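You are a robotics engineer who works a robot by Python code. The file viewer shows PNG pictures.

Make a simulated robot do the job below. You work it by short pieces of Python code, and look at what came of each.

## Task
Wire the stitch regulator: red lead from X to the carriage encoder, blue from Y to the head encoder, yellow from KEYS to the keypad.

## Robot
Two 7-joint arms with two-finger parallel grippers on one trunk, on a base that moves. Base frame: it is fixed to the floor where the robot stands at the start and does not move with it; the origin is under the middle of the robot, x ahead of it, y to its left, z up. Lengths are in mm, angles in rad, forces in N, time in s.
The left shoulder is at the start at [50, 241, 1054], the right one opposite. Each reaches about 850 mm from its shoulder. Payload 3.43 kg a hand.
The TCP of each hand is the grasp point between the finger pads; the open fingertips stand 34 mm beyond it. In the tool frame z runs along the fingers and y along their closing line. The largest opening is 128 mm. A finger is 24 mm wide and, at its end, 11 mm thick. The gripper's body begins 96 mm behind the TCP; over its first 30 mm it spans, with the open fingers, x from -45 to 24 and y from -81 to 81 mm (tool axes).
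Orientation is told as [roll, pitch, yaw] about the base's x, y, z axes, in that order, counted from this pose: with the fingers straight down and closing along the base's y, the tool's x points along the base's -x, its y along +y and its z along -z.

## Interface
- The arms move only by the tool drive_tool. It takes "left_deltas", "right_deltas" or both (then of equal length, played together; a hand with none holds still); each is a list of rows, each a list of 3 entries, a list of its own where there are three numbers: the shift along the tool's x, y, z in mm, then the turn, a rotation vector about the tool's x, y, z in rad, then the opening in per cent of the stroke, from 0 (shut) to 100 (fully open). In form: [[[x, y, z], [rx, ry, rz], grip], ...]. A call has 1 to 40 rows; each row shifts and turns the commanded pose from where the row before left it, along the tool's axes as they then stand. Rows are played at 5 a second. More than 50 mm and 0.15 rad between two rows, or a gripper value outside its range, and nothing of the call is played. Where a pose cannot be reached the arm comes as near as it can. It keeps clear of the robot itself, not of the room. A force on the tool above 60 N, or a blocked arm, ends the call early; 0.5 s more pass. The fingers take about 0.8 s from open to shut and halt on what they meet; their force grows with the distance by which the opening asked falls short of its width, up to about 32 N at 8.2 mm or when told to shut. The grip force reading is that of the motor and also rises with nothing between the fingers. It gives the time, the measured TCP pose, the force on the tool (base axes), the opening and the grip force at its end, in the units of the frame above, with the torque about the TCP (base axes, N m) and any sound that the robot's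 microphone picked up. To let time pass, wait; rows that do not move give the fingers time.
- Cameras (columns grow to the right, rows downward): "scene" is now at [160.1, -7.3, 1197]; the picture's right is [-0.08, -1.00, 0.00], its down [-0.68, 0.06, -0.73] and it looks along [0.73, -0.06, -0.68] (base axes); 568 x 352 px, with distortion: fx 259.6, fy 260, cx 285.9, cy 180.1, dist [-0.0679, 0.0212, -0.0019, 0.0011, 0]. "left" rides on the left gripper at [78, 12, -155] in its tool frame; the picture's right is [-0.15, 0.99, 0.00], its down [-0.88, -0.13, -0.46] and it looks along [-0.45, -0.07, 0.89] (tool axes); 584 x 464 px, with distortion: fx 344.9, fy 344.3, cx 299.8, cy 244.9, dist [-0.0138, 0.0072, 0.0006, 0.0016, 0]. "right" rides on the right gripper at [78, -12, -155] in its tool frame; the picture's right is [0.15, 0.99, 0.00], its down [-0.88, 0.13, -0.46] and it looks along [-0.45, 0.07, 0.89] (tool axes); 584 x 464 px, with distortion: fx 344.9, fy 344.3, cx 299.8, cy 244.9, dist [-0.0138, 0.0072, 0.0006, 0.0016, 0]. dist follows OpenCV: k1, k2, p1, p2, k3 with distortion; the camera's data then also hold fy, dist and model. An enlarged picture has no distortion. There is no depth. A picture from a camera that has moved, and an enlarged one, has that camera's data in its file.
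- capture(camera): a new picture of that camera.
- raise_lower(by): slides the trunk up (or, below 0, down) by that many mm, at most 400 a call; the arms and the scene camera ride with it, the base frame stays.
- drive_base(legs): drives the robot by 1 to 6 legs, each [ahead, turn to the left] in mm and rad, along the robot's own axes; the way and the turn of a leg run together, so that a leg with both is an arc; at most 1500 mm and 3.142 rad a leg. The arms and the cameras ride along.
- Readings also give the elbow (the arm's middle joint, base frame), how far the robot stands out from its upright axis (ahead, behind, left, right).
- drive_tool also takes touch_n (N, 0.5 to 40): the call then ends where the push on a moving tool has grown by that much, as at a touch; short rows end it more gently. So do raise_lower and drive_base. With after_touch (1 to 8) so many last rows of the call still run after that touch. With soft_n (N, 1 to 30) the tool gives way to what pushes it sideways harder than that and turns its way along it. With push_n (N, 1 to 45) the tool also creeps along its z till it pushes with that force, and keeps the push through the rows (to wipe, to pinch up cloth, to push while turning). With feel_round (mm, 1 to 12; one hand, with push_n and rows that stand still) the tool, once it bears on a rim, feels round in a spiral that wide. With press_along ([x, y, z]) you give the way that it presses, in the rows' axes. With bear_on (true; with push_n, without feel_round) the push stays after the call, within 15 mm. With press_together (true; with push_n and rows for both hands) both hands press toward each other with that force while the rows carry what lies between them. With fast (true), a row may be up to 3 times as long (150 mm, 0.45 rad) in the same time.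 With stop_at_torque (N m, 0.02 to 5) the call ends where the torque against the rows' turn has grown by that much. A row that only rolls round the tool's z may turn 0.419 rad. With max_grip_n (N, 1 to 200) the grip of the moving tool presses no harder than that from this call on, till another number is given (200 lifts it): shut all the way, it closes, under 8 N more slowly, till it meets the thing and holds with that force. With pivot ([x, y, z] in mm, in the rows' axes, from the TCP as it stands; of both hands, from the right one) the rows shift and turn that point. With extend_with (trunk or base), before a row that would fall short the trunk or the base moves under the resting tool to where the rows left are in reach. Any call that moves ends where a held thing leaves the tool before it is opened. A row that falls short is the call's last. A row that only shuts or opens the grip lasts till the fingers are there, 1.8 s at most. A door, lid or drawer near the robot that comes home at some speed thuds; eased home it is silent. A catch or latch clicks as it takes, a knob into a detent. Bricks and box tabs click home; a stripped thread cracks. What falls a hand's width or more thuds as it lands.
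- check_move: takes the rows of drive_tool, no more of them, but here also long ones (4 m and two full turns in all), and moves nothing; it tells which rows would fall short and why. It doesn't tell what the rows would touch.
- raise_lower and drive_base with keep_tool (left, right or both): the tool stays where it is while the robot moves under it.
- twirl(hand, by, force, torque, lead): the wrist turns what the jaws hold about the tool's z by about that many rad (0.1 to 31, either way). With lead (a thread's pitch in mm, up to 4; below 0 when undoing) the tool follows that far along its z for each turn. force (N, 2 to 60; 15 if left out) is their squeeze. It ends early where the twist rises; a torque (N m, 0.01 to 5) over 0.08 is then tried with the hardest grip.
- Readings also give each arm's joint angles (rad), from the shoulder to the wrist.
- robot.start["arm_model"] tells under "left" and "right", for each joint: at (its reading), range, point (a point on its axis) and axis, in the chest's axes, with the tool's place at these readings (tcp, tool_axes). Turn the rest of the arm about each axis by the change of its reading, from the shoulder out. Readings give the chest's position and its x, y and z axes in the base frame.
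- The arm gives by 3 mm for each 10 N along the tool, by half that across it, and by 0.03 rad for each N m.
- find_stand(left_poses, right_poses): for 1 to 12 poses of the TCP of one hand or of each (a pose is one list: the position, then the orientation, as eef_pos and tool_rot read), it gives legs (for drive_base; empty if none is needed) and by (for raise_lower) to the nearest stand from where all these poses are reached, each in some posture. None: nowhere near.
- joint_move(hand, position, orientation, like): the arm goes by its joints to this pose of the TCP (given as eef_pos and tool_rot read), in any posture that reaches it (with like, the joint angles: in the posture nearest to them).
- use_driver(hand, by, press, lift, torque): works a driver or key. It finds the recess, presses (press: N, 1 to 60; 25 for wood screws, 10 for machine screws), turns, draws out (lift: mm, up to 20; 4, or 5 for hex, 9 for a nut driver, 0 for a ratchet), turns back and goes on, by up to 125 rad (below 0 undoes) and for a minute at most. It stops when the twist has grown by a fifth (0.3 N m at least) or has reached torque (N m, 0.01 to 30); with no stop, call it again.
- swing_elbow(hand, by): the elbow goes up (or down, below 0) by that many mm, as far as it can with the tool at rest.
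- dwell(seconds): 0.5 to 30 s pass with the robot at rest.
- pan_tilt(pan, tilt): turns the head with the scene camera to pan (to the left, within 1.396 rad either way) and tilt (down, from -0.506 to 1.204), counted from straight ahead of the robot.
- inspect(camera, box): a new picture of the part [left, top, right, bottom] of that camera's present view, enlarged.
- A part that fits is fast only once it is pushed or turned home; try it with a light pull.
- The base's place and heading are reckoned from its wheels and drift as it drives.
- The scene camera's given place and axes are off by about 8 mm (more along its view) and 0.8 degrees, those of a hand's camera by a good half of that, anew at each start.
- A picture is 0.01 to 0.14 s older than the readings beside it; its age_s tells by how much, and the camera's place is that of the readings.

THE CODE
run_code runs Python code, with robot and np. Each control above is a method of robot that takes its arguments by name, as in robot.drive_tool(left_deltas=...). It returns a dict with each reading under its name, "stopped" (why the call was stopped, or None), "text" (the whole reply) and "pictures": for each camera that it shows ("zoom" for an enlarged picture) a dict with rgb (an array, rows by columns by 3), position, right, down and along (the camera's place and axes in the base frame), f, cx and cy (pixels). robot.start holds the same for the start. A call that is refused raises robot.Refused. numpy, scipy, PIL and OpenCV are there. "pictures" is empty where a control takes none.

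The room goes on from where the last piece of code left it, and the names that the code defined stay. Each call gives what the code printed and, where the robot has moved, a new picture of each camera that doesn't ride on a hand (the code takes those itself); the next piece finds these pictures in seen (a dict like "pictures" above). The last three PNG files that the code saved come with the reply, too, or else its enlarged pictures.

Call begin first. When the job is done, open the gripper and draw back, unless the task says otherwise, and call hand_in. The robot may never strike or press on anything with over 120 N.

Request:
begin()

```text
The code runs in /workdir/runs/start0.
clock: 0.0
left_eef_pos: [483.1, 164.0, 978.1]
left_tool_rot: [0.0, -0.001, 0.001]
left_wrist_force: [-0.9, 0.0, -0.1]
left_moment: [0.0, 0.0, 0.0]
left_gripper_width: 128.0
left_grasp_force: 0.0
left_joint angles: [1.744, 0.557, -1.306, 1.52, -1.433, 1.932, -2.135]
left_elbow: [317.1, 389.6, 1109.0]
right_eef_pos: [328.0, -174.9, 1039.9]
right_tool_rot: [0.0, -0.001, 0.001]
right_wrist_force: [0.3, 0.1, -0.5]
right_moment: [-0.03, -0.01, -0.03]
right_gripper_width: 127.9
right_grasp_force: 0.0
right_joint angles: [1.904, 0.744, -1.162, 2.0, -1.037, 2.011, -1.71]
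right_elbow: [276.6, -437.2, 1139.3]
trunk travel left (down, up): [-225.0, 176.0]
robot x, y, heading: [-0.6, -0.3, 0.002]
stands out: [532.0, 280.0, 458.0, 505.0]
chest position: [-0.3, -0.3, 1053.8]
chest axes: [[1.0, 0.0, 0.0], [0.0, 1.0, 0.0], [0.0, 0.0, 1.0]]
head pan, tilt: [-0.08, 0.752]
at 0 s; pictures: scene
```

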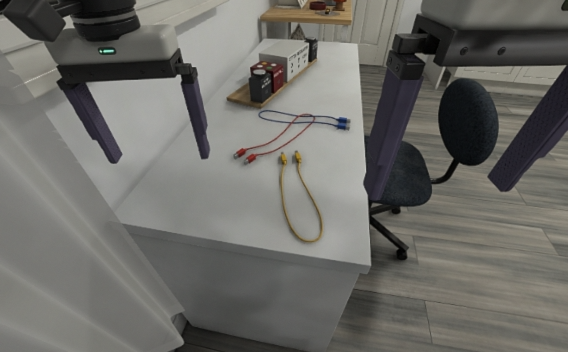

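```python
from PIL import Image
import json
def show(d):
    for k,v in d.items():
        if k in('pictures','text','arm_model'): continue
        print(k, v)
show(robot.start)
print(robot.start['arm_model'])
p=robot.start['pictures']
for k in p:
    print(k,{a:b for a,b in p[k].items() if a!='rgb'})
def save(pic,name):
    Image.fromarray(pic['rgb']).save(name)
r=robot.inspect(camera='scene',box=[215,25,365,125])
save(r['pictures']['zoom'],'a.png')
r=robot.inspect(camera='scene',box=[215,100,375,250])
save(r['pictures']['zoom'],'b.png')
r=robot.capture(camera='left')
save(r['pictures']['left'],'c.png')
print(r['text'])
```

```text
stopped None
clock 0.0
left_eef_pos [483.1, 164.0, 978.1]
left_tool_rot [0.0, -0.001, 0.001]
left_wrist_force [-0.9, 0.0, -0.1]
left_moment [0.0, 0.0, 0.0]
left_gripper_width 128.0
left_grasp_force 0.0
left_joint angles [1.744, 0.557, -1.306, 1.52, -1.433, 1.932, -2.135]
left_elbow [317.1, 389.6, 1109.0]
right_eef_pos [328.0, -174.9, 1039.9]
right_tool_rot [0.0, -0.001, 0.001]
right_wrist_force [0.3, 0.1, -0.5]
right_moment [-0.03, -0.01, -0.03]
right_gripper_width 127.9
right_grasp_force 0.0
right_joint angles [1.904, 0.744, -1.162, 2.0, -1.037, 2.011, -1.71]
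right_elbow [276.6, -437.2, 1139.3]
trunk travel left (down, up) [-225.0, 176.0]
robot x, y, heading [-0.6, -0.3, 0.002]
stands out [532.0, 280.0, 458.0, 505.0]
chest position [-0.3, -0.3, 1053.8]
chest axes [[1.0, 0.0, 0.0], [0.0, 1.0, 0.0], [0.0, 0.0, 1.0]]
head pan, tilt [-0.08, 0.752]
{'left': {'at': [1.74393, 0.55746, -1.30568, 1.51931, -1.43309, 1.93173, -2.13454], 'range': [[-1.15192, 2.96706], [-0.40143, 2.56563], [-2.56563, 2.56563], [0.03491, 2.51327], [-2.86234, 2.86234], [-2.00713, 2.00713], [-3.00197, 3.00197]], 'point': [[50.0, 176.8, 0.0], [50.0, 241.2, 0.0], [127.7, 290.4, 13.6], [318.3, 388.8, 52.2], [382.5, 324.3, 88.7], [484.6, 163.0, 160.7], [484.6, 163.0, 105.7]], 'axis': [[0.0, -1.0, 0.0], [-0.1723, 0.0, 0.985], [-0.8359, -0.5291, -0.1462], [0.3028, -0.2223, -0.9268], [-0.5003, 0.7906, -0.3531], [0.8451, 0.5346, -0.0002], [0.0002, 0.0, 1.0]], 'slides': [False, False, False, False, False, False, False], 'tcp': [484.5, 163.0, -75.3], 'tool_axes': [[-1.0, -0.0004, 0.0002], [-0.0004, 1.0, 0.0], [-0.0002, 0.0, -1.0]]}, 'right': {'at': [1.9045, 0.74386, -1.16291, 2.00102, -1.03742, 2.00992, -1.71025], 'range': [[-1.15192, 2.96706], [-0.40143, 2.56563], [-2.56563, 2.56563], [0.03491, 2.51327], [-2.86234, 2.86234], [-2.00713, 2.00713], [-3.00197, 3.00197]], 'point': [[50.0, -176.7, 0.0], [50.0, -241.1, 0.0], [114.7, -304.1, 22.4], [274.7, -437.6, 86.3], [303.2, -358.2, 136.3], [328.9, -175.3, 223.0], [328.9, -175.3, 168.0]], 'axis': [[0.0, -1.0, 0.0], [0.3275, 0.0, -0.9449], [0.6953, -0.6771, 0.241], [-0.5544, -0.292, 0.7793], [0.1257, 0.8963, 0.4252], [-0.9903, 0.1389, -0.0001], [0.0001, 0.0, -1.0]], 'slides': [False, False, False, False, False, False, False], 'tcp': [328.9, -175.3, -13.0], 'tool_axes': [[-1.0, 0.0, -0.0001], [0.0, 1.0, 0.0], [0.0001, 0.0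, -1.0]]}}
scene {'position': array([ 160.1,   -7.3, 1197. ]), 'right': array([-0.0809, -0.9967,  0.    ]), 'down': array([-0.6815,  0.0553, -0.7297]), 'along': array([ 0.7273, -0.059 , -0.6837]), 'f': 259.6, 'cx': 285.9, 'cy': 180.1, 'fy': 260.0, 'dist': array([-0.0679,  0.0212, -0.0019,  0.0011,  0.    ]), 'model': 'radial', 'age_s': 0.032}
right {'position': array([ 250.4, -187.6, 1196.5]), 'right': array([-1.477e-01,  9.890e-01, -2.000e-04]), 'down': array([0.8807, 0.1315, 0.4552]), 'along': array([ 0.4502,  0.067 , -0.8904]), 'f': 344.9, 'cx': 299.8, 'cy': 244.9, 'fy': 344.3, 'dist': array([-0.0138,  0.0072,  0.0006,  0.0016,  0.    ]), 'model': 'radial', 'age_s': 0.029}
left {'position': array([ 406.9,  173.8, 1134.9]), 'right': array([1.472e-01, 9.891e-01, 5.000e-04]), 'down': array([ 0.8803, -0.1312,  0.4559]), 'along': array([ 0.451 , -0.0667, -0.89  ]), 'f': 344.9, 'cx': 299.8, 'cy': 244.9, 'fy': 344.3, 'dist': array([-0.0138,  0.0072,  0.0006,  0.0016,  0.    ]), 'model': 'radial', 'age_s': 0.016}
taken
at 0 s; pictures: a.png, b.png, c.png
```

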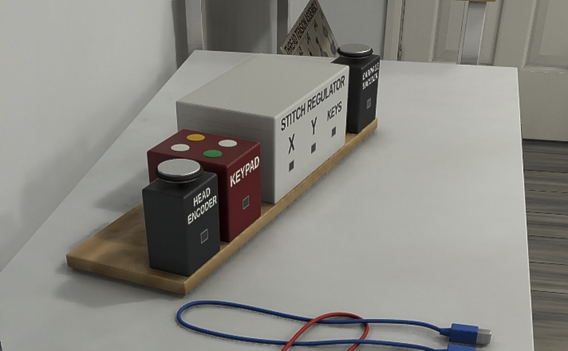

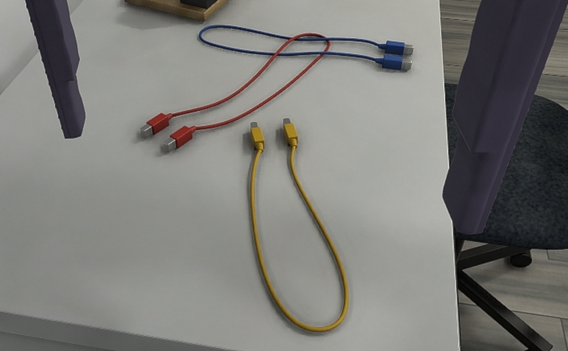

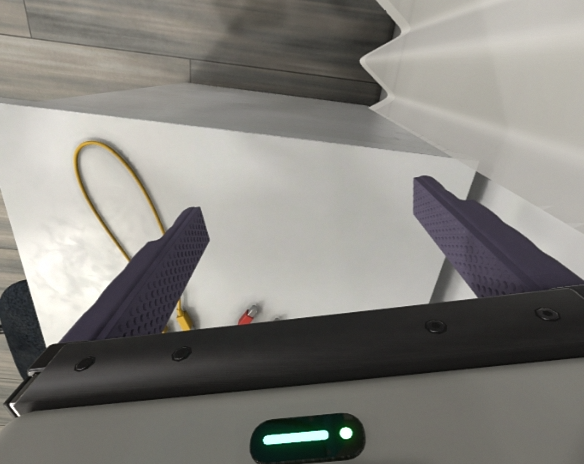

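```python
ims=[]
pics={}
for i,(pan,tilt) in enumerate([(-0.5,0.6),(-1.1,0.7),(-1.39,1.0),(0.6,0.7),(-0.2,0.3),(-0.3,1.2)]):
    r=robot.pan_tilt(pan=pan,tilt=tilt)
    r=robot.capture(camera='scene')
    pics[i]=r['pictures']['scene']
    ims.append(pics[i]['rgb'])
Image.fromarray(np.vstack([np.hstack(ims[0:2]),np.hstack(ims[2:4]),np.hstack(ims[4:6])])).save('a.png')
r=robot.pan_tilt(pan=-0.08,tilt=0.752)
```

```text
at 11 s; pictures: scene, a.png
```

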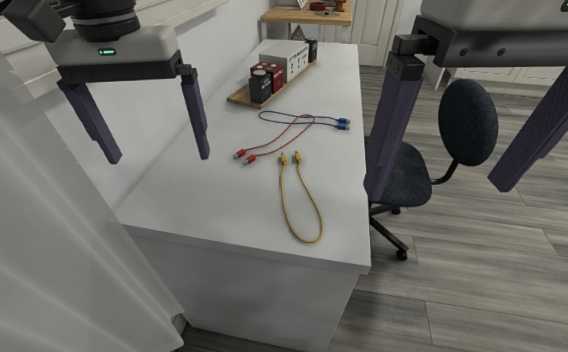

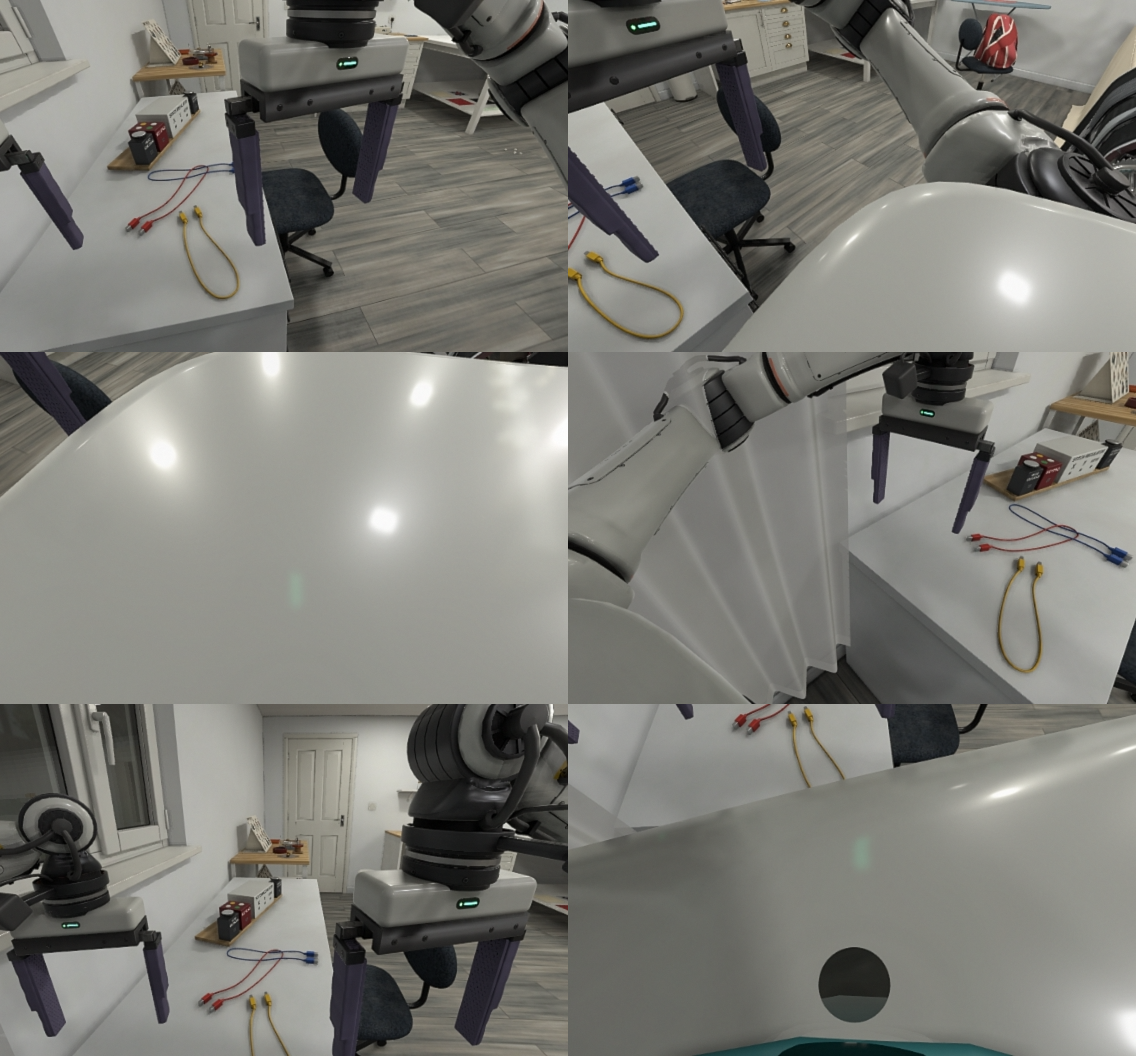

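```python
import cv2
from scipy.spatial.transform import Rotation as Rot
def ray(p,u,v):
    K=np.array([[p['f'],0,p['cx']],[0,p.get('fy',p['f']),p['cy']],[0,0,1.]])
    d=p.get('dist',None)
    if d is None: d=np.zeros(5)
    x=cv2.undistortPoints(np.array([[[u,v]]],float),K,np.array(d,float))[0,0]
    r=np.array(p['right'])*x[0]+np.array(p['down'])*x[1]+np.array(p['along'])
    return np.array(p['position'],float),r/np.linalg.norm(r)
def hit(p,u,v,z):
    o,r=ray(p,u,v); return o+r*(z-o[2])/r[2]
def hitp(p,u,v,p0,n):
    o,r=ray(p,u,v); return o+r*np.dot(np.array(p0)-o,n)/np.dot(r,n)
def tri(obs):
    A=np.zeros((3,3));b=np.zeros(3);L=[]
    for p,u,v in obs:
        o,r=ray(p,u,v);M=np.eye(3)-np.outer(r,r);A+=M;b+=M@o;L.append((o,M))
    x=np.linalg.solve(A,b)
    return x,[round(float(np.linalg.norm(M@(x-o))),2) for o,M in L]
def proj(p,X):
    X=np.atleast_2d(np.array(X,float))-np.array(p['position'])
    c=np.stack([X@np.array(p['right']),X@np.array(p['down']),X@np.array(p['along'])],1)
    K=np.array([[p['f'],0,p['cx']],[0,p.get('fy',p['f']),p['cy']],[0,0,1.]])
    d=p.get('dist',None)
    if d is None: d=np.zeros(5)
    return cv2.projectPoints(c,np.zeros(3),np.zeros(3),K,np.array(d,float))[0][:,0]
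np.set_printoptions(precision=2,suppress=True)
S=robot.start['pictures']['scene'];L=robot.start['pictures']['left']
print(tri([(S,310,241),(L,90,142)]))
print(tri([(S,236,156),(L,254,309)]))
print(tri([(S,117,220),(L,478,163)]))
for z in (730,750):
  print(z)
  for n,(u,v) in dict(corner=(370,265),far=(358,43),farl=(265,39),nearl=(117,220),board_nl=(227,98),board_nr=(262,110),board_fr=(316,59),red1=(238,154),red2=(249,159),y1=(283,159),y2=(297,156),b1=(344,120),b2=(344,126)).items():
    print(n,hit(S,u,v,z))
print('chair wheel',hit(S,402,258,0),hit(S,396,212,0),'seat',hit(S,430,195,450),hit(S,400,143,450),'back',hit(S,497,125,750),hit(S,460,80,850))
r=robot.capture(camera='right'); save(r['pictures']['right'],'a.png')
```

```text
(array([447.97, -74.3 , 745.73]), [8.23, 8.23])
(array([654.85,  77.41, 810.68]), [8.57, 8.57])
(array([532.51, 347.35, 751.48]), [9.72, 9.72])
730
corner [ 399.55 -192.94  730.  ]
far [1873.22 -600.42  730.  ]
farl [2003.09  -19.77  730.  ]
nearl [553.18 353.89 730.  ]
board_nl [1156.33  149.77  730.  ]
board_nr [1043.13   10.28  730.  ]
board_fr [1588.28 -284.77  730.  ]
red1 [780.56  84.48 730.  ]
red2 [754.08  51.39 730.  ]
y1 [746.03 -46.44 730.  ]
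y2 [756.69 -88.22 730.  ]
b1 [ 947.79 -276.13  730.  ]
b2 [ 908.62 -266.29  730.  ]
750
corner [ 389.3  -184.99  750.  ]
far [1799.85 -575.02  750.  ]
farl [1924.16  -19.24  750.  ]
nearl [536.34 338.42 750.  ]
board_nl [1113.67  143.05  750.  ]
board_nr [1005.31    9.53  750.  ]
board_fr [1527.12 -272.88  750.  ]
red1 [753.99  80.55 750.  ]
red2 [728.64  48.87 750.  ]
y1 [720.93 -44.77 750.  ]
y2 [731.14 -84.75 750.  ]
b1 [ 914.05 -264.62  750.  ]
b2 [ 876.56 -255.2   750.  ]
chair wheel [ 796.25 -661.93    0.  ] [1099.12 -748.79    0.  ] seat [ 819.29 -643.71  450.  ] [1179.39 -666.07  450.  ] back [ 848.99 -784.48  750.  ] [ 988.12 -684.92  850.  ]
at 11 s; pictures: a.png
```

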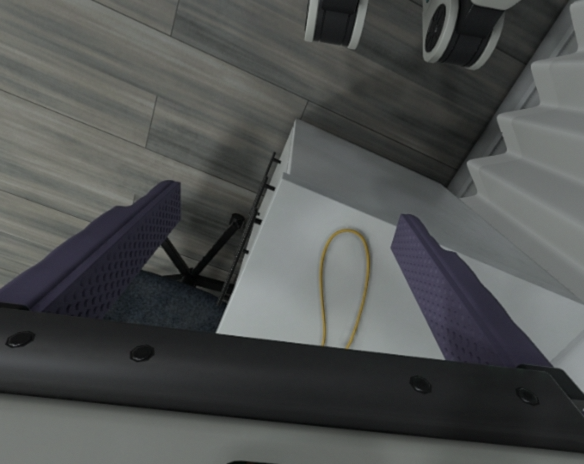

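```python
R0=np.diag([-1.,1,-1])
def Rof(rpy): return Rot.from_euler('xyz',rpy).as_matrix()@R0
def rpyof(R): return Rot.from_matrix(R@R0.T).as_euler('xyz')
state={'r':None,'grip':{'left':100,'right':100}}
def upd(r):
    if 'left_eef_pos' in r: state['r']=r
    return r
def now():
    return upd(robot.dwell(seconds=0.5))
def pose(h):
    r=state['r']; return np.array(r[h+'_eef_pos'],float),Rof(r[h+'_tool_rot'])
def mkrows(p0,Ra,way,grip,step=40,astep=0.13):
    rows=[];p=np.array(p0,float);R=Ra.copy()
    for (p1,R1) in way:
        p1=np.array(p1,float)
        if R1 is None: R1=R
        rv=Rot.from_matrix(R.T@R1).as_rotvec()
        n=max(1,int(np.ceil(max(np.linalg.norm(p1-p)/step,np.linalg.norm(rv)/astep))))
        d=(p1-p)/n
        for i in range(n):
            rows.append([(R.T@d).tolist(),(rv/n).tolist(),grip])
            R=R@Rot.from_rotvec(rv/n).as_matrix()
        p=p1
    return rows
def brief(r,h):
    print(h,'pos',r[h+'_eef_pos'],'rot',r[h+'_tool_rot'],'F',r[h+'_wrist_force'],'w',r[h+'_gripper_width'],'gf',r[h+'_grasp_force'],'stop',r['stopped'],'t',r['clock'])
def move(h,p1=None,R1=None,grip=None,step=40,astep=0.13,way=None,quiet=False,**kw):
    p,R=pose(h)
    if grip is not None: state['grip'][h]=grip
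    if way is None: way=[(p if p1 is None else p1,R1)]
    rows=mkrows(p,R,way,state['grip'][h],step,astep)
    for i in range(0,len(rows),40):
        r=upd(robot.drive_tool(**{h+'_deltas':rows[i:i+40]},**kw))
        if r['stopped']: break
    if not quiet: brief(r,h)
    return r
def check(h,way):
    p,R=pose(h)
    rows=mkrows(p,R,way,state['grip'][h],1e4,10) 
    return robot.check_move(**{h+'_deltas':rows})['text']
def cap(c,name=None):
    p=robot.capture(camera=c)['pictures'][c]
    if name: save(p,name)
    return p
def zoom(c,box,name=None):
    p=robot.inspect(camera=c,box=[int(b) for b in box])['pictures']['zoom']
    if name: save(p,name)
    return p
r=now()
print(r['text'])
RR=robot.start['pictures']['right']
print(hit(RR,335,20,50),hit(RR,465,40,50),hit(RR,297,120,0),hit(RR,450,188,0),hit(RR,570,10,0),hit(RR,283,178,750))
print(check('right',[([380,-300,1040],Rof([0,0.8,0]))]))
print(check('right',[([380,-300,1040],Rof([0,0,1.57]))]))
print(check('right',[([380,-300,1040],Rof([0,0,-1.57]))]))
```

```text
clock: 11.2
left_eef_pos: [483.1, 164.0, 978.1]
left_tool_rot: [0.0, -0.001, 0.001]
left_wrist_force: [0.2, -0.5, -0.3]
left_mean force: [0.07, -0.07, -0.01]
left_moment: [-0.01, 0.0, -0.08]
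left_gripper_width: 128.0
left_grasp_force: 0.0
left_joint angles: [1.744, 0.557, -1.306, 1.518, -1.433, 1.932, -2.135]
left_elbow: [317.1, 389.6, 1109.0]
right_eef_pos: [328.0, -174.9, 1039.9]
right_tool_rot: [0.0, -0.001, 0.001]
right_wrist_force: [-0.3, -0.7, -0.1]
right_mean force: [0.06, -0.11, 0.01]
right_moment: [0.02, 0.0, 0.01]
right_gripper_width: 127.9
right_grasp_force: 0.1
right_joint angles: [1.904, 0.744, -1.162, 2.0, -1.037, 2.011, -1.71]
right_elbow: [276.6, -437.2, 1139.3]
trunk travel left (down, up): [-225.0, 176.0]
robot x, y, heading: [-0.6, -0.3, 0.002]
stands out: [532.0, 280.0, 458.0, 505.0]
chest position: [-0.3, -0.3, 1053.7]
chest axes: [[1.0, 0.0, 0.0], [0.0, 1.0, 0.0], [0.0, 0.0, 1.0]]
head pan, tilt: [-0.082, 0.75]
[ 112.23 -109.16   50.  ] [104.76 269.26  50.  ] [ 399.05 -175.22    0.  ] [547.65 402.3    0.  ] [-18.31 561.95   0.  ] [ 380.89 -190.73  750.  ]
right hand would fall short: row 1 (row 1: joint 3, 6 at its end (1 is at the shoulder); short by 25.0 mm and 0.14 rad; the last pose is in reach with the trunk moved by 50.0 mm; with extend_with the robot looks for a place from which the rows are in reach)
right hand would fall short: row 1 (row 1: joint 6, 7 at its end (1 is at the shoulder); short by 53.0 mm and 0.593 rad; another posture of the arm reaches the last pose; with extend_with the robot looks for a place from which the rows are in reach)
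every row is in reach
at 11 s; pictures: scene
```

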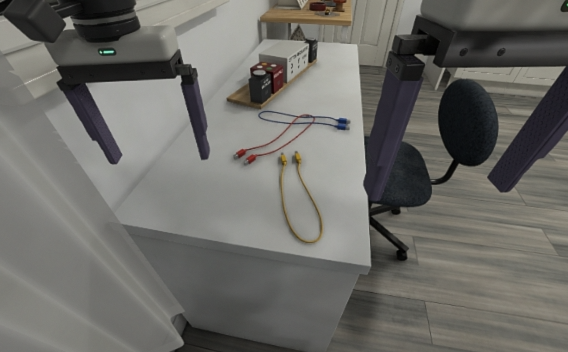

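```python
print(check('right',[([330,-330,980],Rof([0,0.55,0]))]))
r=move('right',[330,-330,980],Rof([0,0.55,0]))
P1=cap('right','a.png')
```

```text
every row is in reach
right pos [332.0, -330.9, 981.4] rot [0.001, 0.554, -0.004] F [-0.3, 0.1, -0.7] w 127.9 gf 0.0 stop None t 12.7
at 13 s; pictures: scene, a.png
```

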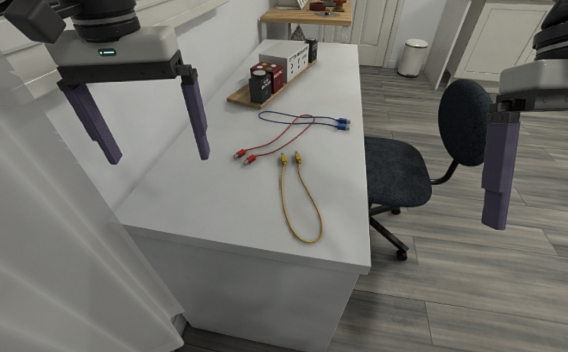

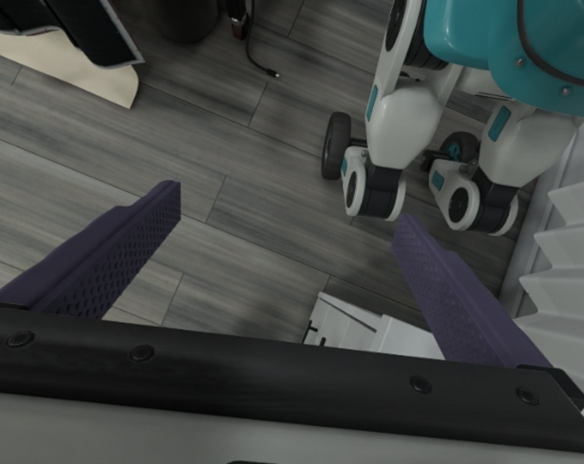

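```python
for n,(u,v,z) in dict(board=(133,107,0),board2=(0,55,0),cable=(277,76,0),bin=(185,40,0),wheel=(330,150,100),wheelr=(470,150,100),desk=(320,292,0),wall=(510,280,0)).items():
    print(n,hit(P1,u,v,z))
r=move('right',[380,-400,1050],Rof([0,-0.5,-0.5]))
P2=cap('right','a.png')
S2=cap('scene')
z=zoom('scene',[340,60,540,280],'b.png')
```

```text
board [-142.32 -878.61    0.  ]
board2 [ -251.64 -1329.48     0.  ]
cable [-329.87 -415.45    0.  ]
bin [-407.02 -745.63    0.  ]
wheel [ -55.46 -212.26  100.  ]
wheelr [-125.7   245.84  100.  ]
desk [ 396.1  -176.93    0.  ]
wall [275.51 485.69   0.  ]
right pos [379.6, -400.9, 1049.5] rot [0.006, -0.506, -0.5] F [-0.4, 0.0, -0.2] w 127.9 gf 0.1 stop None t 14.8
at 15 s; pictures: scene, a.png, b.png
```

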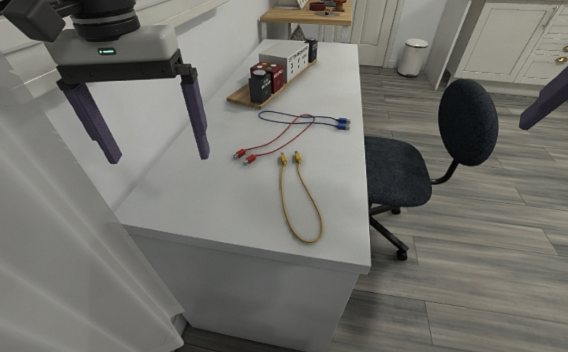

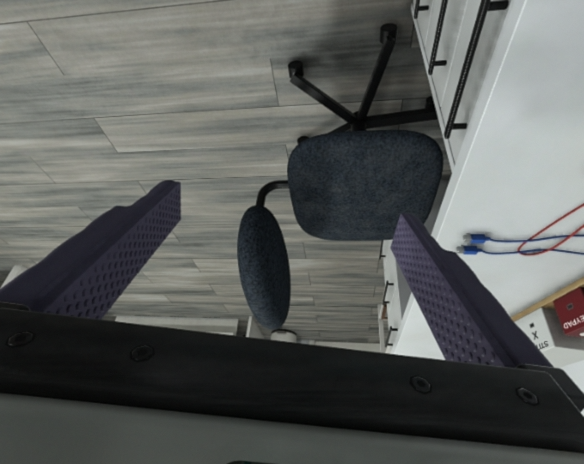

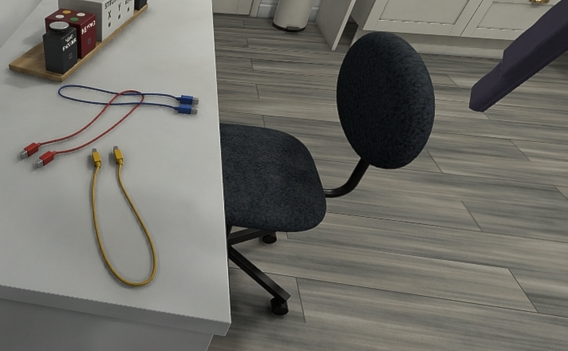

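```python
print('blue',tri([(S2,349,121),(P2,464,238)]),tri([(S2,349,127),(P2,458,249)]))
print('wheel',tri([(S2,402,255),(P2,296,70)]))
print('pole',tri([(S2,433,182),(P2,287,184)]))
O=np.array([385,-186.]);th=-0.27
U=np.array([np.cos(th),np.sin(th)]);V=np.array([-np.sin(th),np.cos(th)])
def uv(x): d=np.array(x[:2])-O; return np.array([d@U,d@V])
def xy(u,v): return O+u*U+v*V
for n,(u,v,z) in dict(w1=(296,70,30),w2=(388,32,30),hub=(358,122,100),seat1=(290,155,460),seat2=(300,230,460),seat3=(440,140,460),seat4=(420,235,460),e1=(500,70,750),e2=(445,180,750),e3=(395,345,750),h=(448,135,680)).items():
    print(n,uv(hit(P2,u,v,z)))
for z in (700,800,900):
    print(z,'back',uv(hit(P2,258,207,z)),uv(hit(P2,238,250,z)),uv(hit(P2,272,333,z)),'|',uv(hit(S2,497,130,z)),uv(hit(S2,465,79,z)),uv(hit(S2,478,165,z)))
for n,(u,v) in dict(corner=(370,265),far=(358,43),farl=(265,39),nearl=(117,220),board_nl=(227,98),board_nr=(262,110),board_fr=(316,59),red1=(238,154),red2=(249,159),y1=(283,159),y2=(297,156),b1=(344,120),b2=(344,126)).items():
    print(n,uv(hit(S,u,v,750)))
print('robot',uv([0,0]))
```

```text
blue (array([ 857.76, -267.13,  762.43]), [15.93, 15.93]) (array([ 894.51, -278.82,  739.75]), [3.17, 3.17])
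wheel (array([ 785.95, -642.95,   48.7 ]), [3.22, 3.22])
pole (array([ 863.15, -667.06,  480.76]), [0.47, 0.47])
w1 [ 515.17 -337.18]
w2 [416.75 -49.57]
hub [ 677.28 -129.81]
seat1 [ 504.32 -319.19]
seat2 [ 828.39 -325.4 ]
seat3 [472.8   45.41]
seat4 [859.28  68.75]
e1 [138.49  -8.86]
e2 [312.39 -27.86]
e3 [1100.37   -6.  ]
h [282.76 -18.87]
700 back [ 428.56 -354.88] [ 586.96 -436.77] [1160.03 -449.41] | [ 669.   -503.29] [1165.26 -540.55] [ 435.41 -357.5 ]
800 back [ 312.3  -317.38] [ 435.29 -380.97] [ 880.27 -390.79] | [ 481.11 -379.4 ] [ 877.45 -409.16] [ 294.54 -262.96]
900 back [ 196.03 -279.88] [ 283.62 -325.17] [ 600.51 -332.16] | [ 293.21 -255.51] [ 589.65 -277.77] [ 153.68 -168.42]
corner [3.87 2.12]
far [1467.35    2.46]
farl [1438.92  571.26]
nearl [  5.98 545.79]
board_nl [614.5  511.48]
board_nr [545.68 353.9 ]
board_fr [1123.91  220.9 ]
red1 [284.52 355.32]
red2 [268.55 318.02]
y1 [286.09 225.72]
y2 [306.59 189.91]
b1 [530.85  65.35]
b2 [492.21  64.42]
robot [-420.66   76.57]
at 15 s; pictures: none, as the robot has not moved
```

```python
r=move('right',[330,-200,1030],Rof([0,0,0]))
robot.pan_tilt(pan=-1.39,tilt=0.25)
a=cap('scene')
robot.pan_tilt(pan=-0.08,tilt=0.752)
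print(check('left',[([600,60,930],Rof([0,-0.35,0]))]))
r=move('left',[600,60,930],Rof([0,-0.35,0]))
PL=cap('left','b.png')
save(a,'a.png')
```

```text
right pos [329.5, -198.3, 1030.8] rot [-0.005, 0.01, 0.002] F [0.1, 0.5, -0.5] w 127.9 gf 0.0 stop None t 16.5
every row is in reach
left pos [600.8, 58.9, 930.8] rot [0.0, -0.344, 0.004] F [0.0, 0.2, 0.3] w 128.0 gf 0.1 stop None t 21.7
at 22 s; pictures: scene, b.png, a.png
```

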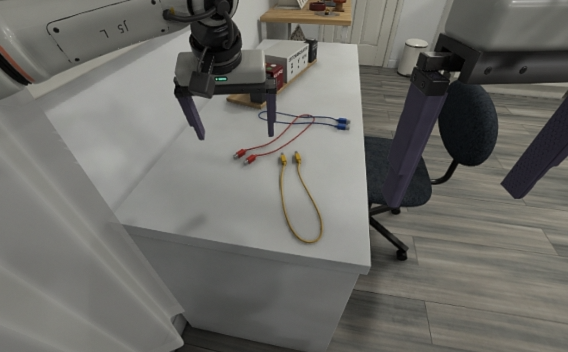

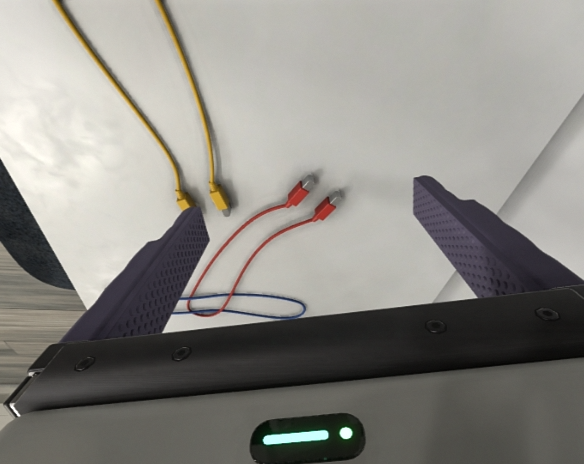

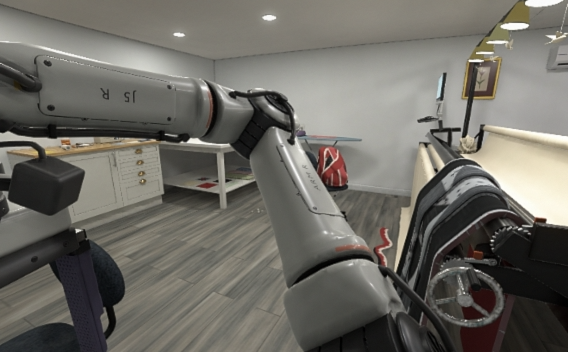

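```python
A1=a
for n,(u,v) in dict(wheel=(468,295),wheel_l=(432,295),ratchet=(505,240),quilt=(430,200),quiltlow=(405,270),orange=(540,222)).items():
    o,d=ray(A1,u,v); print(n,d,[ (uv(o+d*t).round(0).tolist(),round((o+d*t)[2])) for t in (600,800,1000,1200)])
z1=zoom('left',[275,160,360,230],'a.png')
z2=zoom('left',[165,160,250,230],'b.png')
z3=zoom('left',[170,270,320,330],'c.png')
```

```text
wheel [-0.42 -0.74 -0.53] [([-436.0, -492.0], 932), ([-478.0, -657.0], 827), ([-521.0, -822.0], 722), ([-563.0, -987.0], 617)]
wheel_l [-0.33 -0.76 -0.55] [([-379.0, -492.0], 914), ([-402.0, -657.0], 803), ([-426.0, -821.0], 692), ([-450.0, -986.0], 581)]
ratchet [-0.52 -0.78 -0.36] [([-482.0, -531.0], 1034), ([-540.0, -709.0], 963), ([-598.0, -886.0], 891), ([-656.0, -1064.0], 820)]
quilt [-0.33 -0.9  -0.28] [([-356.0, -572.0], 1079), ([-372.0, -763.0], 1023), ([-388.0, -954.0], 967), ([-405.0, -1146.0], 910)]
quiltlow [-0.26 -0.82 -0.51] [([-326.0, -514.0], 942), ([-332.0, -686.0], 840), ([-338.0, -858.0], 738), ([-344.0, -1031.0], 637)]
orange [-0.58 -0.76 -0.29] [([-523.0, -531.0], 1075), ([-594.0, -709.0], 1018), ([-666.0, -887.0], 961), ([-738.0, -1064.0], 904)]
at 22 s; pictures: a.png, b.png, c.png
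```

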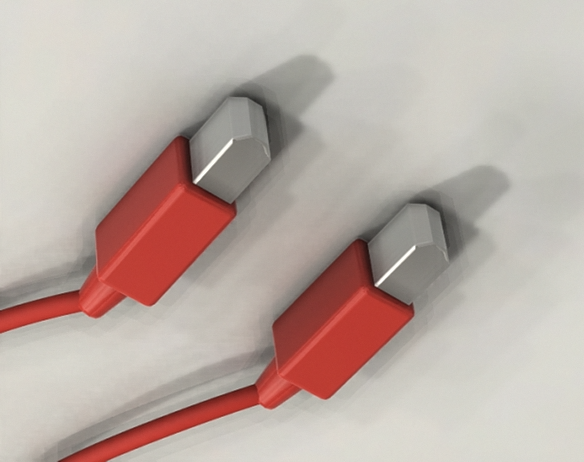

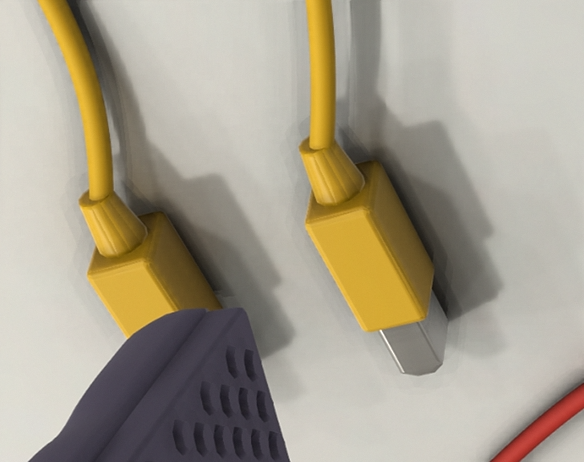

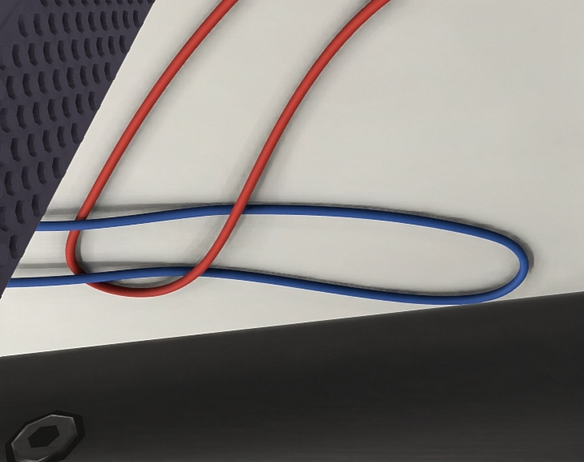

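```python
print(hit(PL,308,184,755),hit(PL,292,202,755),hit(PL,337,196,755),hit(PL,318,218,755))
tgt=np.array([735,90,755.])
Rv=Rof([0,0,-0.7])@np.eye(3)
Rv=Rot.from_euler('z',-0.7).as_matrix()@Rof([0,-0.6,0])
pv=tgt-Rv[:,2]*75
print(pv,check('left',[(pv,Rv)]))
```

```text
[699.3  62.8 755. ] [720.72  42.41 755.  ] [720.93  92.43 755.  ] [749.83  68.65 755.  ]
[702.61 117.28 816.9 ] left hand would fall short: row 1 (row 1: joint 7 at its end (1 is at the shoulder); short by 27.0 mm and 0.122 rad; another posture of the arm reaches the last pose; with extend_with the robot looks for a place from which the rows are in reach)
at 22 s; pictures: scene
```

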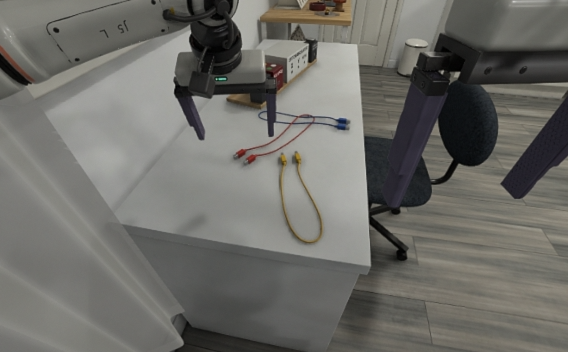

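```python
tgt=np.array([712,75,755.])
Rv=Rot.from_euler('z',-0.5).as_matrix()@Rof([0,-0.6,0])
pv=tgt-Rv[:,2]*85
print(pv,check('left',[(pv,Rv)]))
r=move('left',pv,Rv)
PL2=cap('left','a.png')
c=proj(PL2,[[702,60,757],[724,88,757]]);print(c)
m=c.mean(0)
z1=zoom('left',[m[0]-50,m[1]-35,m[0]+50,m[1]+45],'b.png')
```

```text
[669.88  98.01 825.15] every row is in reach
left pos [671.0, 98.6, 824.4] rot [0.002, -0.604, -0.51] F [1.4, 0.1, 0.8] w 128.0 gf 0.0 stop None t 23.1
[[271.61 192.05]
 [321.01 189.79]]
at 23 s; pictures: scene, a.png, b.png
```

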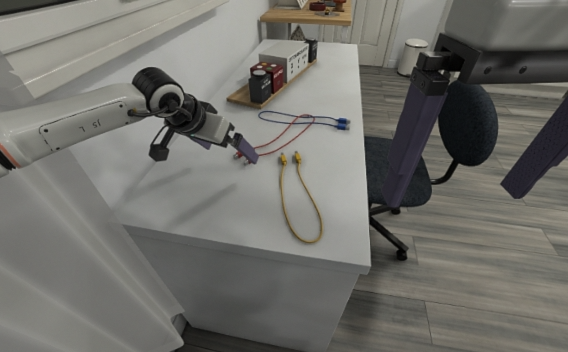

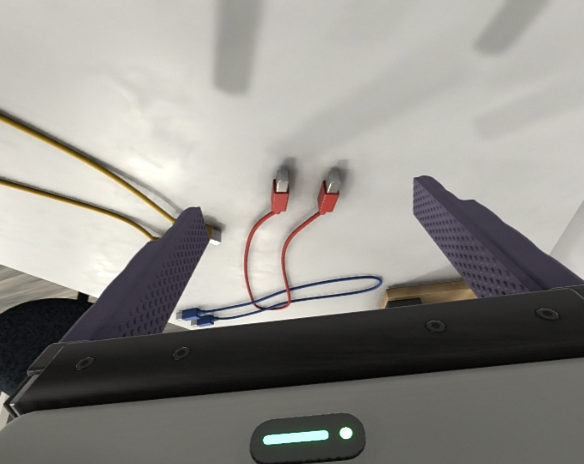

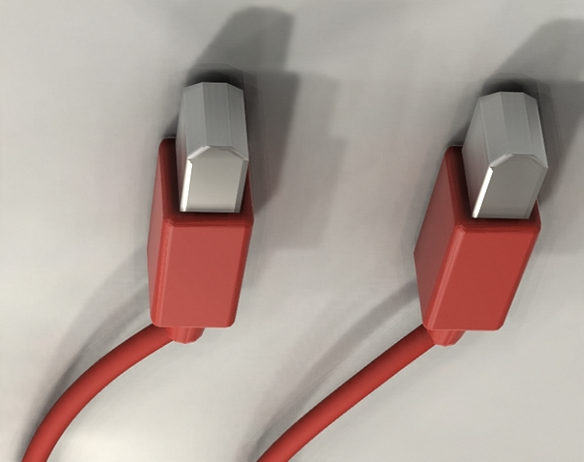

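```python
r=move('left',way=[([640,110,900],None),([470,130,1000],Rof([0,-0.3,0]))])
r=move('right',[470,-110,1000],Rof([0,-0.3,0]))
print(r['stands out'],r['left_elbow'],r['right_elbow'])
r=upd(robot.swing_elbow(hand='right',by=-150));print(r['stands out'],r['left_elbow'],r['right_elbow'])
r=upd(robot.raise_lower(by=120))
r=upd(robot.drive_base(legs=[[0,-0.9]]))
print(r['text'])
robot.pan_tilt(pan=-0.5,tilt=0.8)
A2=cap('scene')
```

```text
left pos [473.4, 129.4, 999.0] rot [-0.001, -0.305, 0.004] F [-0.1, 0.0, 0.6] w 128.0 gf 0.1 stop None t 25.1
right pos [470.1, -108.3, 1000.1] rot [-0.008, -0.299, 0.002] F [0.6, -0.9, 0.3] w 127.9 gf 0.1 stop None t 26.5
[495.0, 280.0, 462.0, 439.0] [296.5, 402.1, 1151.6] [263.7, -372.8, 1236.8]
[495.0, 280.0, 462.0, 435.0] [296.5, 402.1, 1151.6] [330.8, -366.6, 1091.4]
clock: 32.9
left_eef_pos: [397.3, -287.3, 1118.3]
left_tool_rot: [0.001, -0.302, -0.892]
left_wrist_force: [-0.4, 0.1, -0.2]
left_moment: [0.02, 0.0, -0.02]
left_gripper_width: 128.0
left_grasp_force: 0.1
left_joint angles: [1.936, 0.606, -1.466, 1.813, -1.487, 1.696, -1.923]
left_elbow: [499.2, 19.0, 1269.7]
right_eef_pos: [210.2, -434.0, 1120.6]
right_tool_rot: [-0.005, -0.3, -0.893]
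right_wrist_force: [0.3, -0.4, 0.5]
right_moment: [0.0, 0.0, 0.0]
right_gripper_width: 127.9
right_grasp_force: 0.0
right_joint angles: [1.681, 0.478, -1.14, 1.791, -1.672, 1.941, -1.888]
right_elbow: [-79.1, -490.2, 1215.8]
trunk travel left (down, up): [-345.0, 56.0]
robot x, y, heading: [-4.6, 1.1, -0.892]
stands out: [495.0, 280.0, 462.0, 434.0]
chest position: [0.4, -0.1, 1174.3]
chest axes: [[0.6249, -0.7807, 0.0], [0.7807, 0.6249, -0.0002], [0.0002, 0.0001, 1.0]]
head pan, tilt: [-0.082, 0.75]
at 34 s; pictures: scene
```

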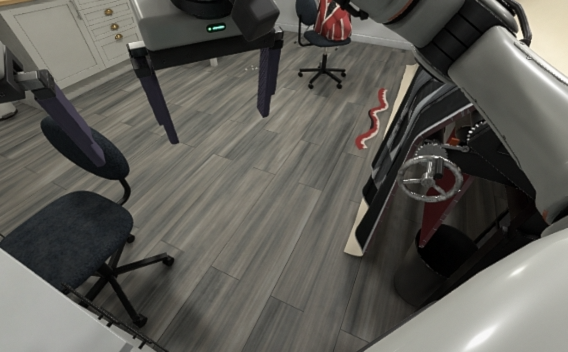

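```python
x,e=tri([(A1,468,297),(A2,430,177)]);print(uv(x),x[2],e)
for n,(u,v,z) in dict(batt=(345,252,0),quilt=(362,255,0),bin=(395,285,0),bintop=(420,255,300),w=(168,260,30),w2=(141,321,30),cable=(415,335,0)).items():
    print(n,uv(hit(A2,u,v,z)))
def rpos():
    r=state['r'];x,y,h=r['robot x, y, heading'];return uv([x,y]),h-th
print(rpos())
```

```text
[-464.62 -619.22] 847.4039603189502 [4.63, 4.63]
batt [-315.22 -831.8 ]
quilt [-406.74 -854.02]
bin [-605.73 -758.19]
bintop [-618.32 -774.49]
w [ 526.81 -351.43]
w2 [425.04 -57.66]
cable [-732.37 -558.81]
(array([-425.39,   76.4 ]), -0.622)
at 34 s; pictures: none, as the robot has not moved
```

```python
print('knee',tri([(RR,332,43),(P1,376,217)]),tri([(RR,478,62),(P1,490,232)]))
r=upd(robot.drive_base(legs=[[0,-0.582],[235,0],[300,0.78]]))
print(r['stopped'],rpos(),r['stands out'])
robot.pan_tilt(pan=0.3,tilt=0.8)
```

```text
knee (array([ 196.06, -130.49,  403.95]), [2.42, 2.42]) (array([169.65, 230.69, 263.31]), [1.53, 1.53])
None (array([-140.67, -343.88]), -0.41899999999999993) [495.0, 280.0, 462.0, 434.0]
at 42 s; pictures: scene
```

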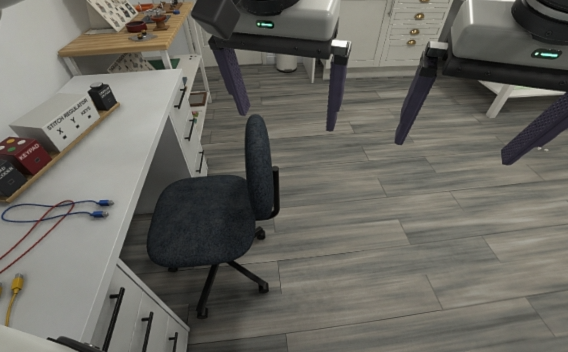

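```python
r=upd(robot.drive_base(legs=[[335,0],[0,0.419+np.pi/2]]))
print(r['stopped'],rpos(),r['stands out'])
robot.pan_tilt(pan=-0.5,tilt=0.8)
A3=cap('scene')
P3=cap('right','a.png');P4=cap('left','b.png')
```

```text
None (array([ 159.6 , -479.19]), 1.566) [495.0, 280.0, 462.0, 434.0]
at 50 s; pictures: scene, a.png, b.png
```

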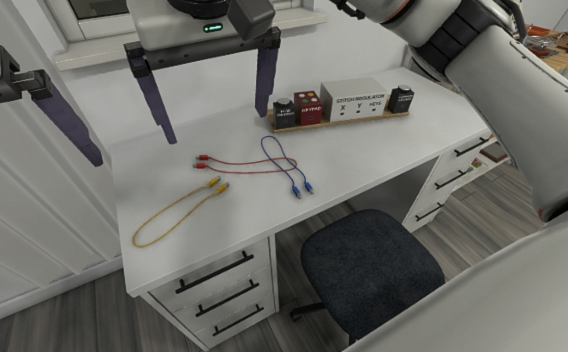

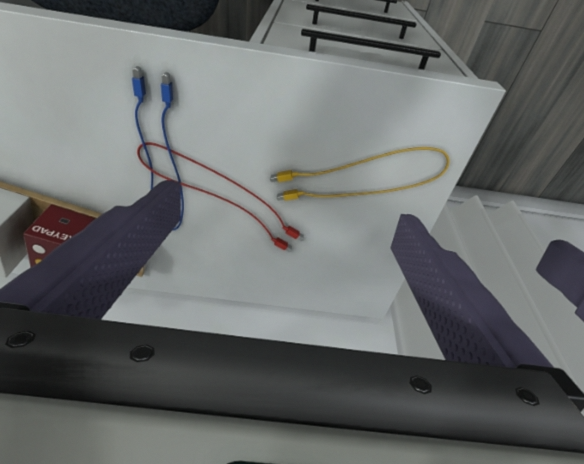

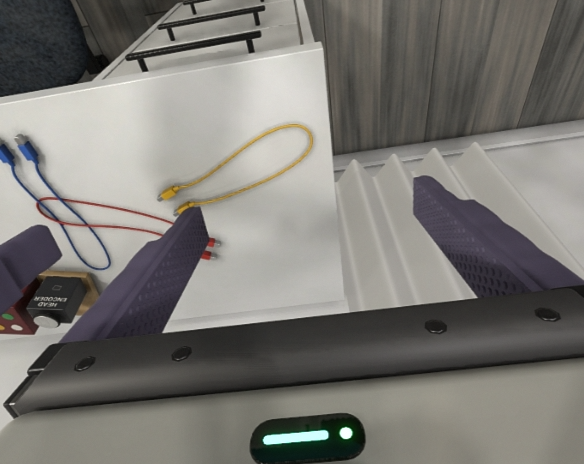

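```python
x,e=tri([(P3,505,91),(P4,322,49),(A3,128,291)]);print('corner',uv(x),x[2],e)
x,e=tri([(P3,272,180),(P4,158,198)]);print('ytip',uv(x),x[2],e)
x,e=tri([(P3,449,160),(P4,311,133)]);print('yloop',uv(x),x[2],e)
print('edge',uv(hit(P3,0,22,745)),uv(hit(P3,505,91,745)),uv(hit(A3,440,153,745)))
print('handle',uv(hit(P3,303,33,680)),uv(hit(P3,440,55,680)))
print('caster',uv(hit(A3,297,315,30)),'seat',uv(hit(A3,302,260,460)),uv(hit(A3,350,335,460)))
z=zoom('scene',[265,70,345,135],'a.png')
z=zoom('scene',[335,70,420,130],'b.png')
```

```text
corner [-3.37 16.47] 743.9461688853813 [4.25, 5.94, 7.2]
ytip [305.87 212.46] 737.3482718675631 [3.21, 3.21]
yloop [ 19.58 135.77] 727.4266376485881 [1.07, 1.07]
edge [675.74  28.32] [-0.08 12.21] [1002.43    7.27]
handle [285.57  -1.45] [82.7  -3.04]
caster [430.37 -27.25] seat [464.38  21.9 ] [ 462.08 -254.07]
at 50 s; pictures: a.png, b.png
```

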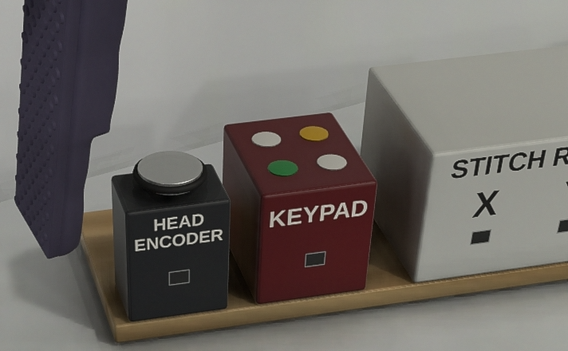

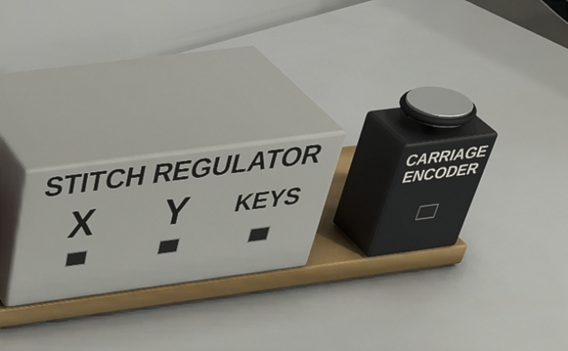

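```python
r=upd(robot.drive_base(legs=[[185,0]]))
print(r['stopped'],rpos(),r['stands out'])
r=upd(robot.raise_lower(by=-120))
print(r['text'])
A4=cap('scene')
```

```text
None (array([ 165.15, -294.93]), 1.564) [497.0, 280.0, 462.0, 434.0]
clock: 53.4
left_eef_pos: [469.7, -21.4, 999.1]
left_tool_rot: [0.0, -0.302, 1.297]
left_wrist_force: [0.3, 0.3, 0.0]
left_moment: [0.0, 0.0, 0.01]
left_gripper_width: 128.0
left_grasp_force: 0.1
left_joint angles: [1.936, 0.607, -1.464, 1.812, -1.485, 1.698, -1.925]
left_elbow: [160.1, -117.7, 1152.6]
right_eef_pos: [695.5, -90.1, 1000.5]
right_tool_rot: [-0.005, -0.301, 1.296]
right_wrist_force: [0.3, 0.5, -1.4]
right_moment: [0.02, 0.01, -0.02]
right_gripper_width: 127.9
right_grasp_force: 0.0
right_joint angles: [1.684, 0.478, -1.143, 1.789, -1.669, 1.941, -1.888]
right_elbow: [905.3, -297.1, 1093.5]
trunk travel left (down, up): [-225.0, 176.0]
robot x, y, heading: [465.5, -514.1, 1.294]
stands out: [495.0, 280.0, 462.0, 434.0]
chest position: [462.4, -512.2, 1053.3]
chest axes: [[0.2749, 0.9615, 0.0001], [-0.9615, 0.2749, 0.0], [0.0, -0.0001, 1.0]]
head pan, tilt: [-0.499, 0.799]
at 53 s; pictures: scene
```

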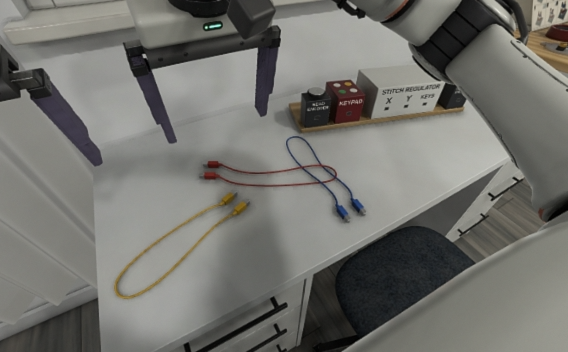

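```python
def T(yaw,tilt,roll=0): return Rot.from_euler('z',yaw).as_matrix()@Rot.from_euler('x',roll).as_matrix()@Rof([0,-tilt,0])
def D(u,v,z): return np.array([*xy(u,v),z])
r=move('left',D(-30,120,1000))
print(check('right',[(D(560,220,880),T(1.075,0.75))]))
r=move('right',way=[(D(500,190,960),T(1.075,0.6)),(D(575,215,870),T(1.075,0.75))])
Q1=cap('right','a.png')
```

```text
left pos [386.2, -64.0, 1000.2] rot [-0.001, -0.305, 1.297] F [-0.4, -0.1, -0.4] w 128.0 gf 0.1 stop None t 54.5
every row is in reach
right pos [996.3, -131.6, 868.4] rot [0.001, -0.743, 1.081] F [-0.8, -0.3, -0.3] w 127.9 gf 0.1 stop None t 56.7
at 57 s; pictures: scene, a.png
```

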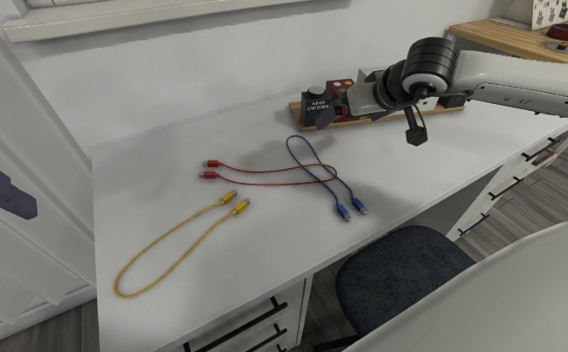

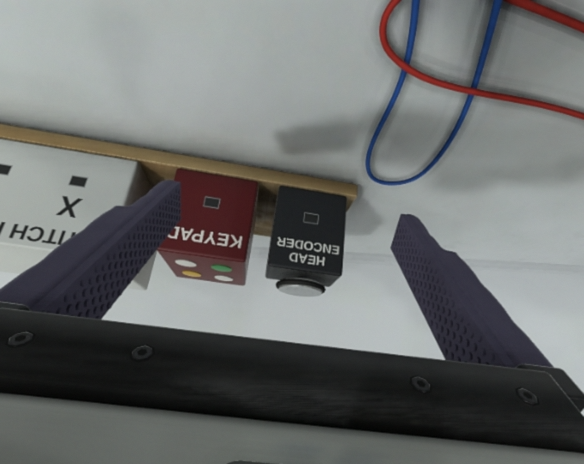

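```python
def zat(c,u,v,w=97,name=None,flip=False):
    W,H=(568,352) if c=='scene' else (584,464)
    h=w*H/W
    l=int(np.clip(u-w/2,0,W-w));t=int(np.clip(v-h/2,0,H-h))
    return zoom(c,[l,t,l+w,t+h],name)
Z1h=zat('right',311,218);Z1k=zat('right',211,202);Z1x=zat('right',78,181)
print({k:v for k,v in Z1h.items() if k!='rgb'})
r=move('right',D(720,200,850),T(1.075,0.75))
Q2=cap('right','b.png')
Image.fromarray(np.hstack([Z1h['rgb'],Z1k['rgb'],Z1x['rgb']])).save('a.png')
```

```text
{'position': array([ 930.1, -279.6,  929.4]), 'right': array([-0.92,  0.37, -0.1 ]), 'down': array([0.05, 0.36, 0.93]), 'along': array([ 0.38,  0.86, -0.35]), 'f': 2064.9, 'cx': 228.2, 'cy': 395.5, 'age_s': 0.043}
right pos [1132.9, -187.3, 850.4] rot [-0.001, -0.753, 1.073] F [0.4, -0.1, 0.3] w 127.9 gf 0.0 stop None t 58.0
at 58 s; pictures: scene, b.png, a.png
```

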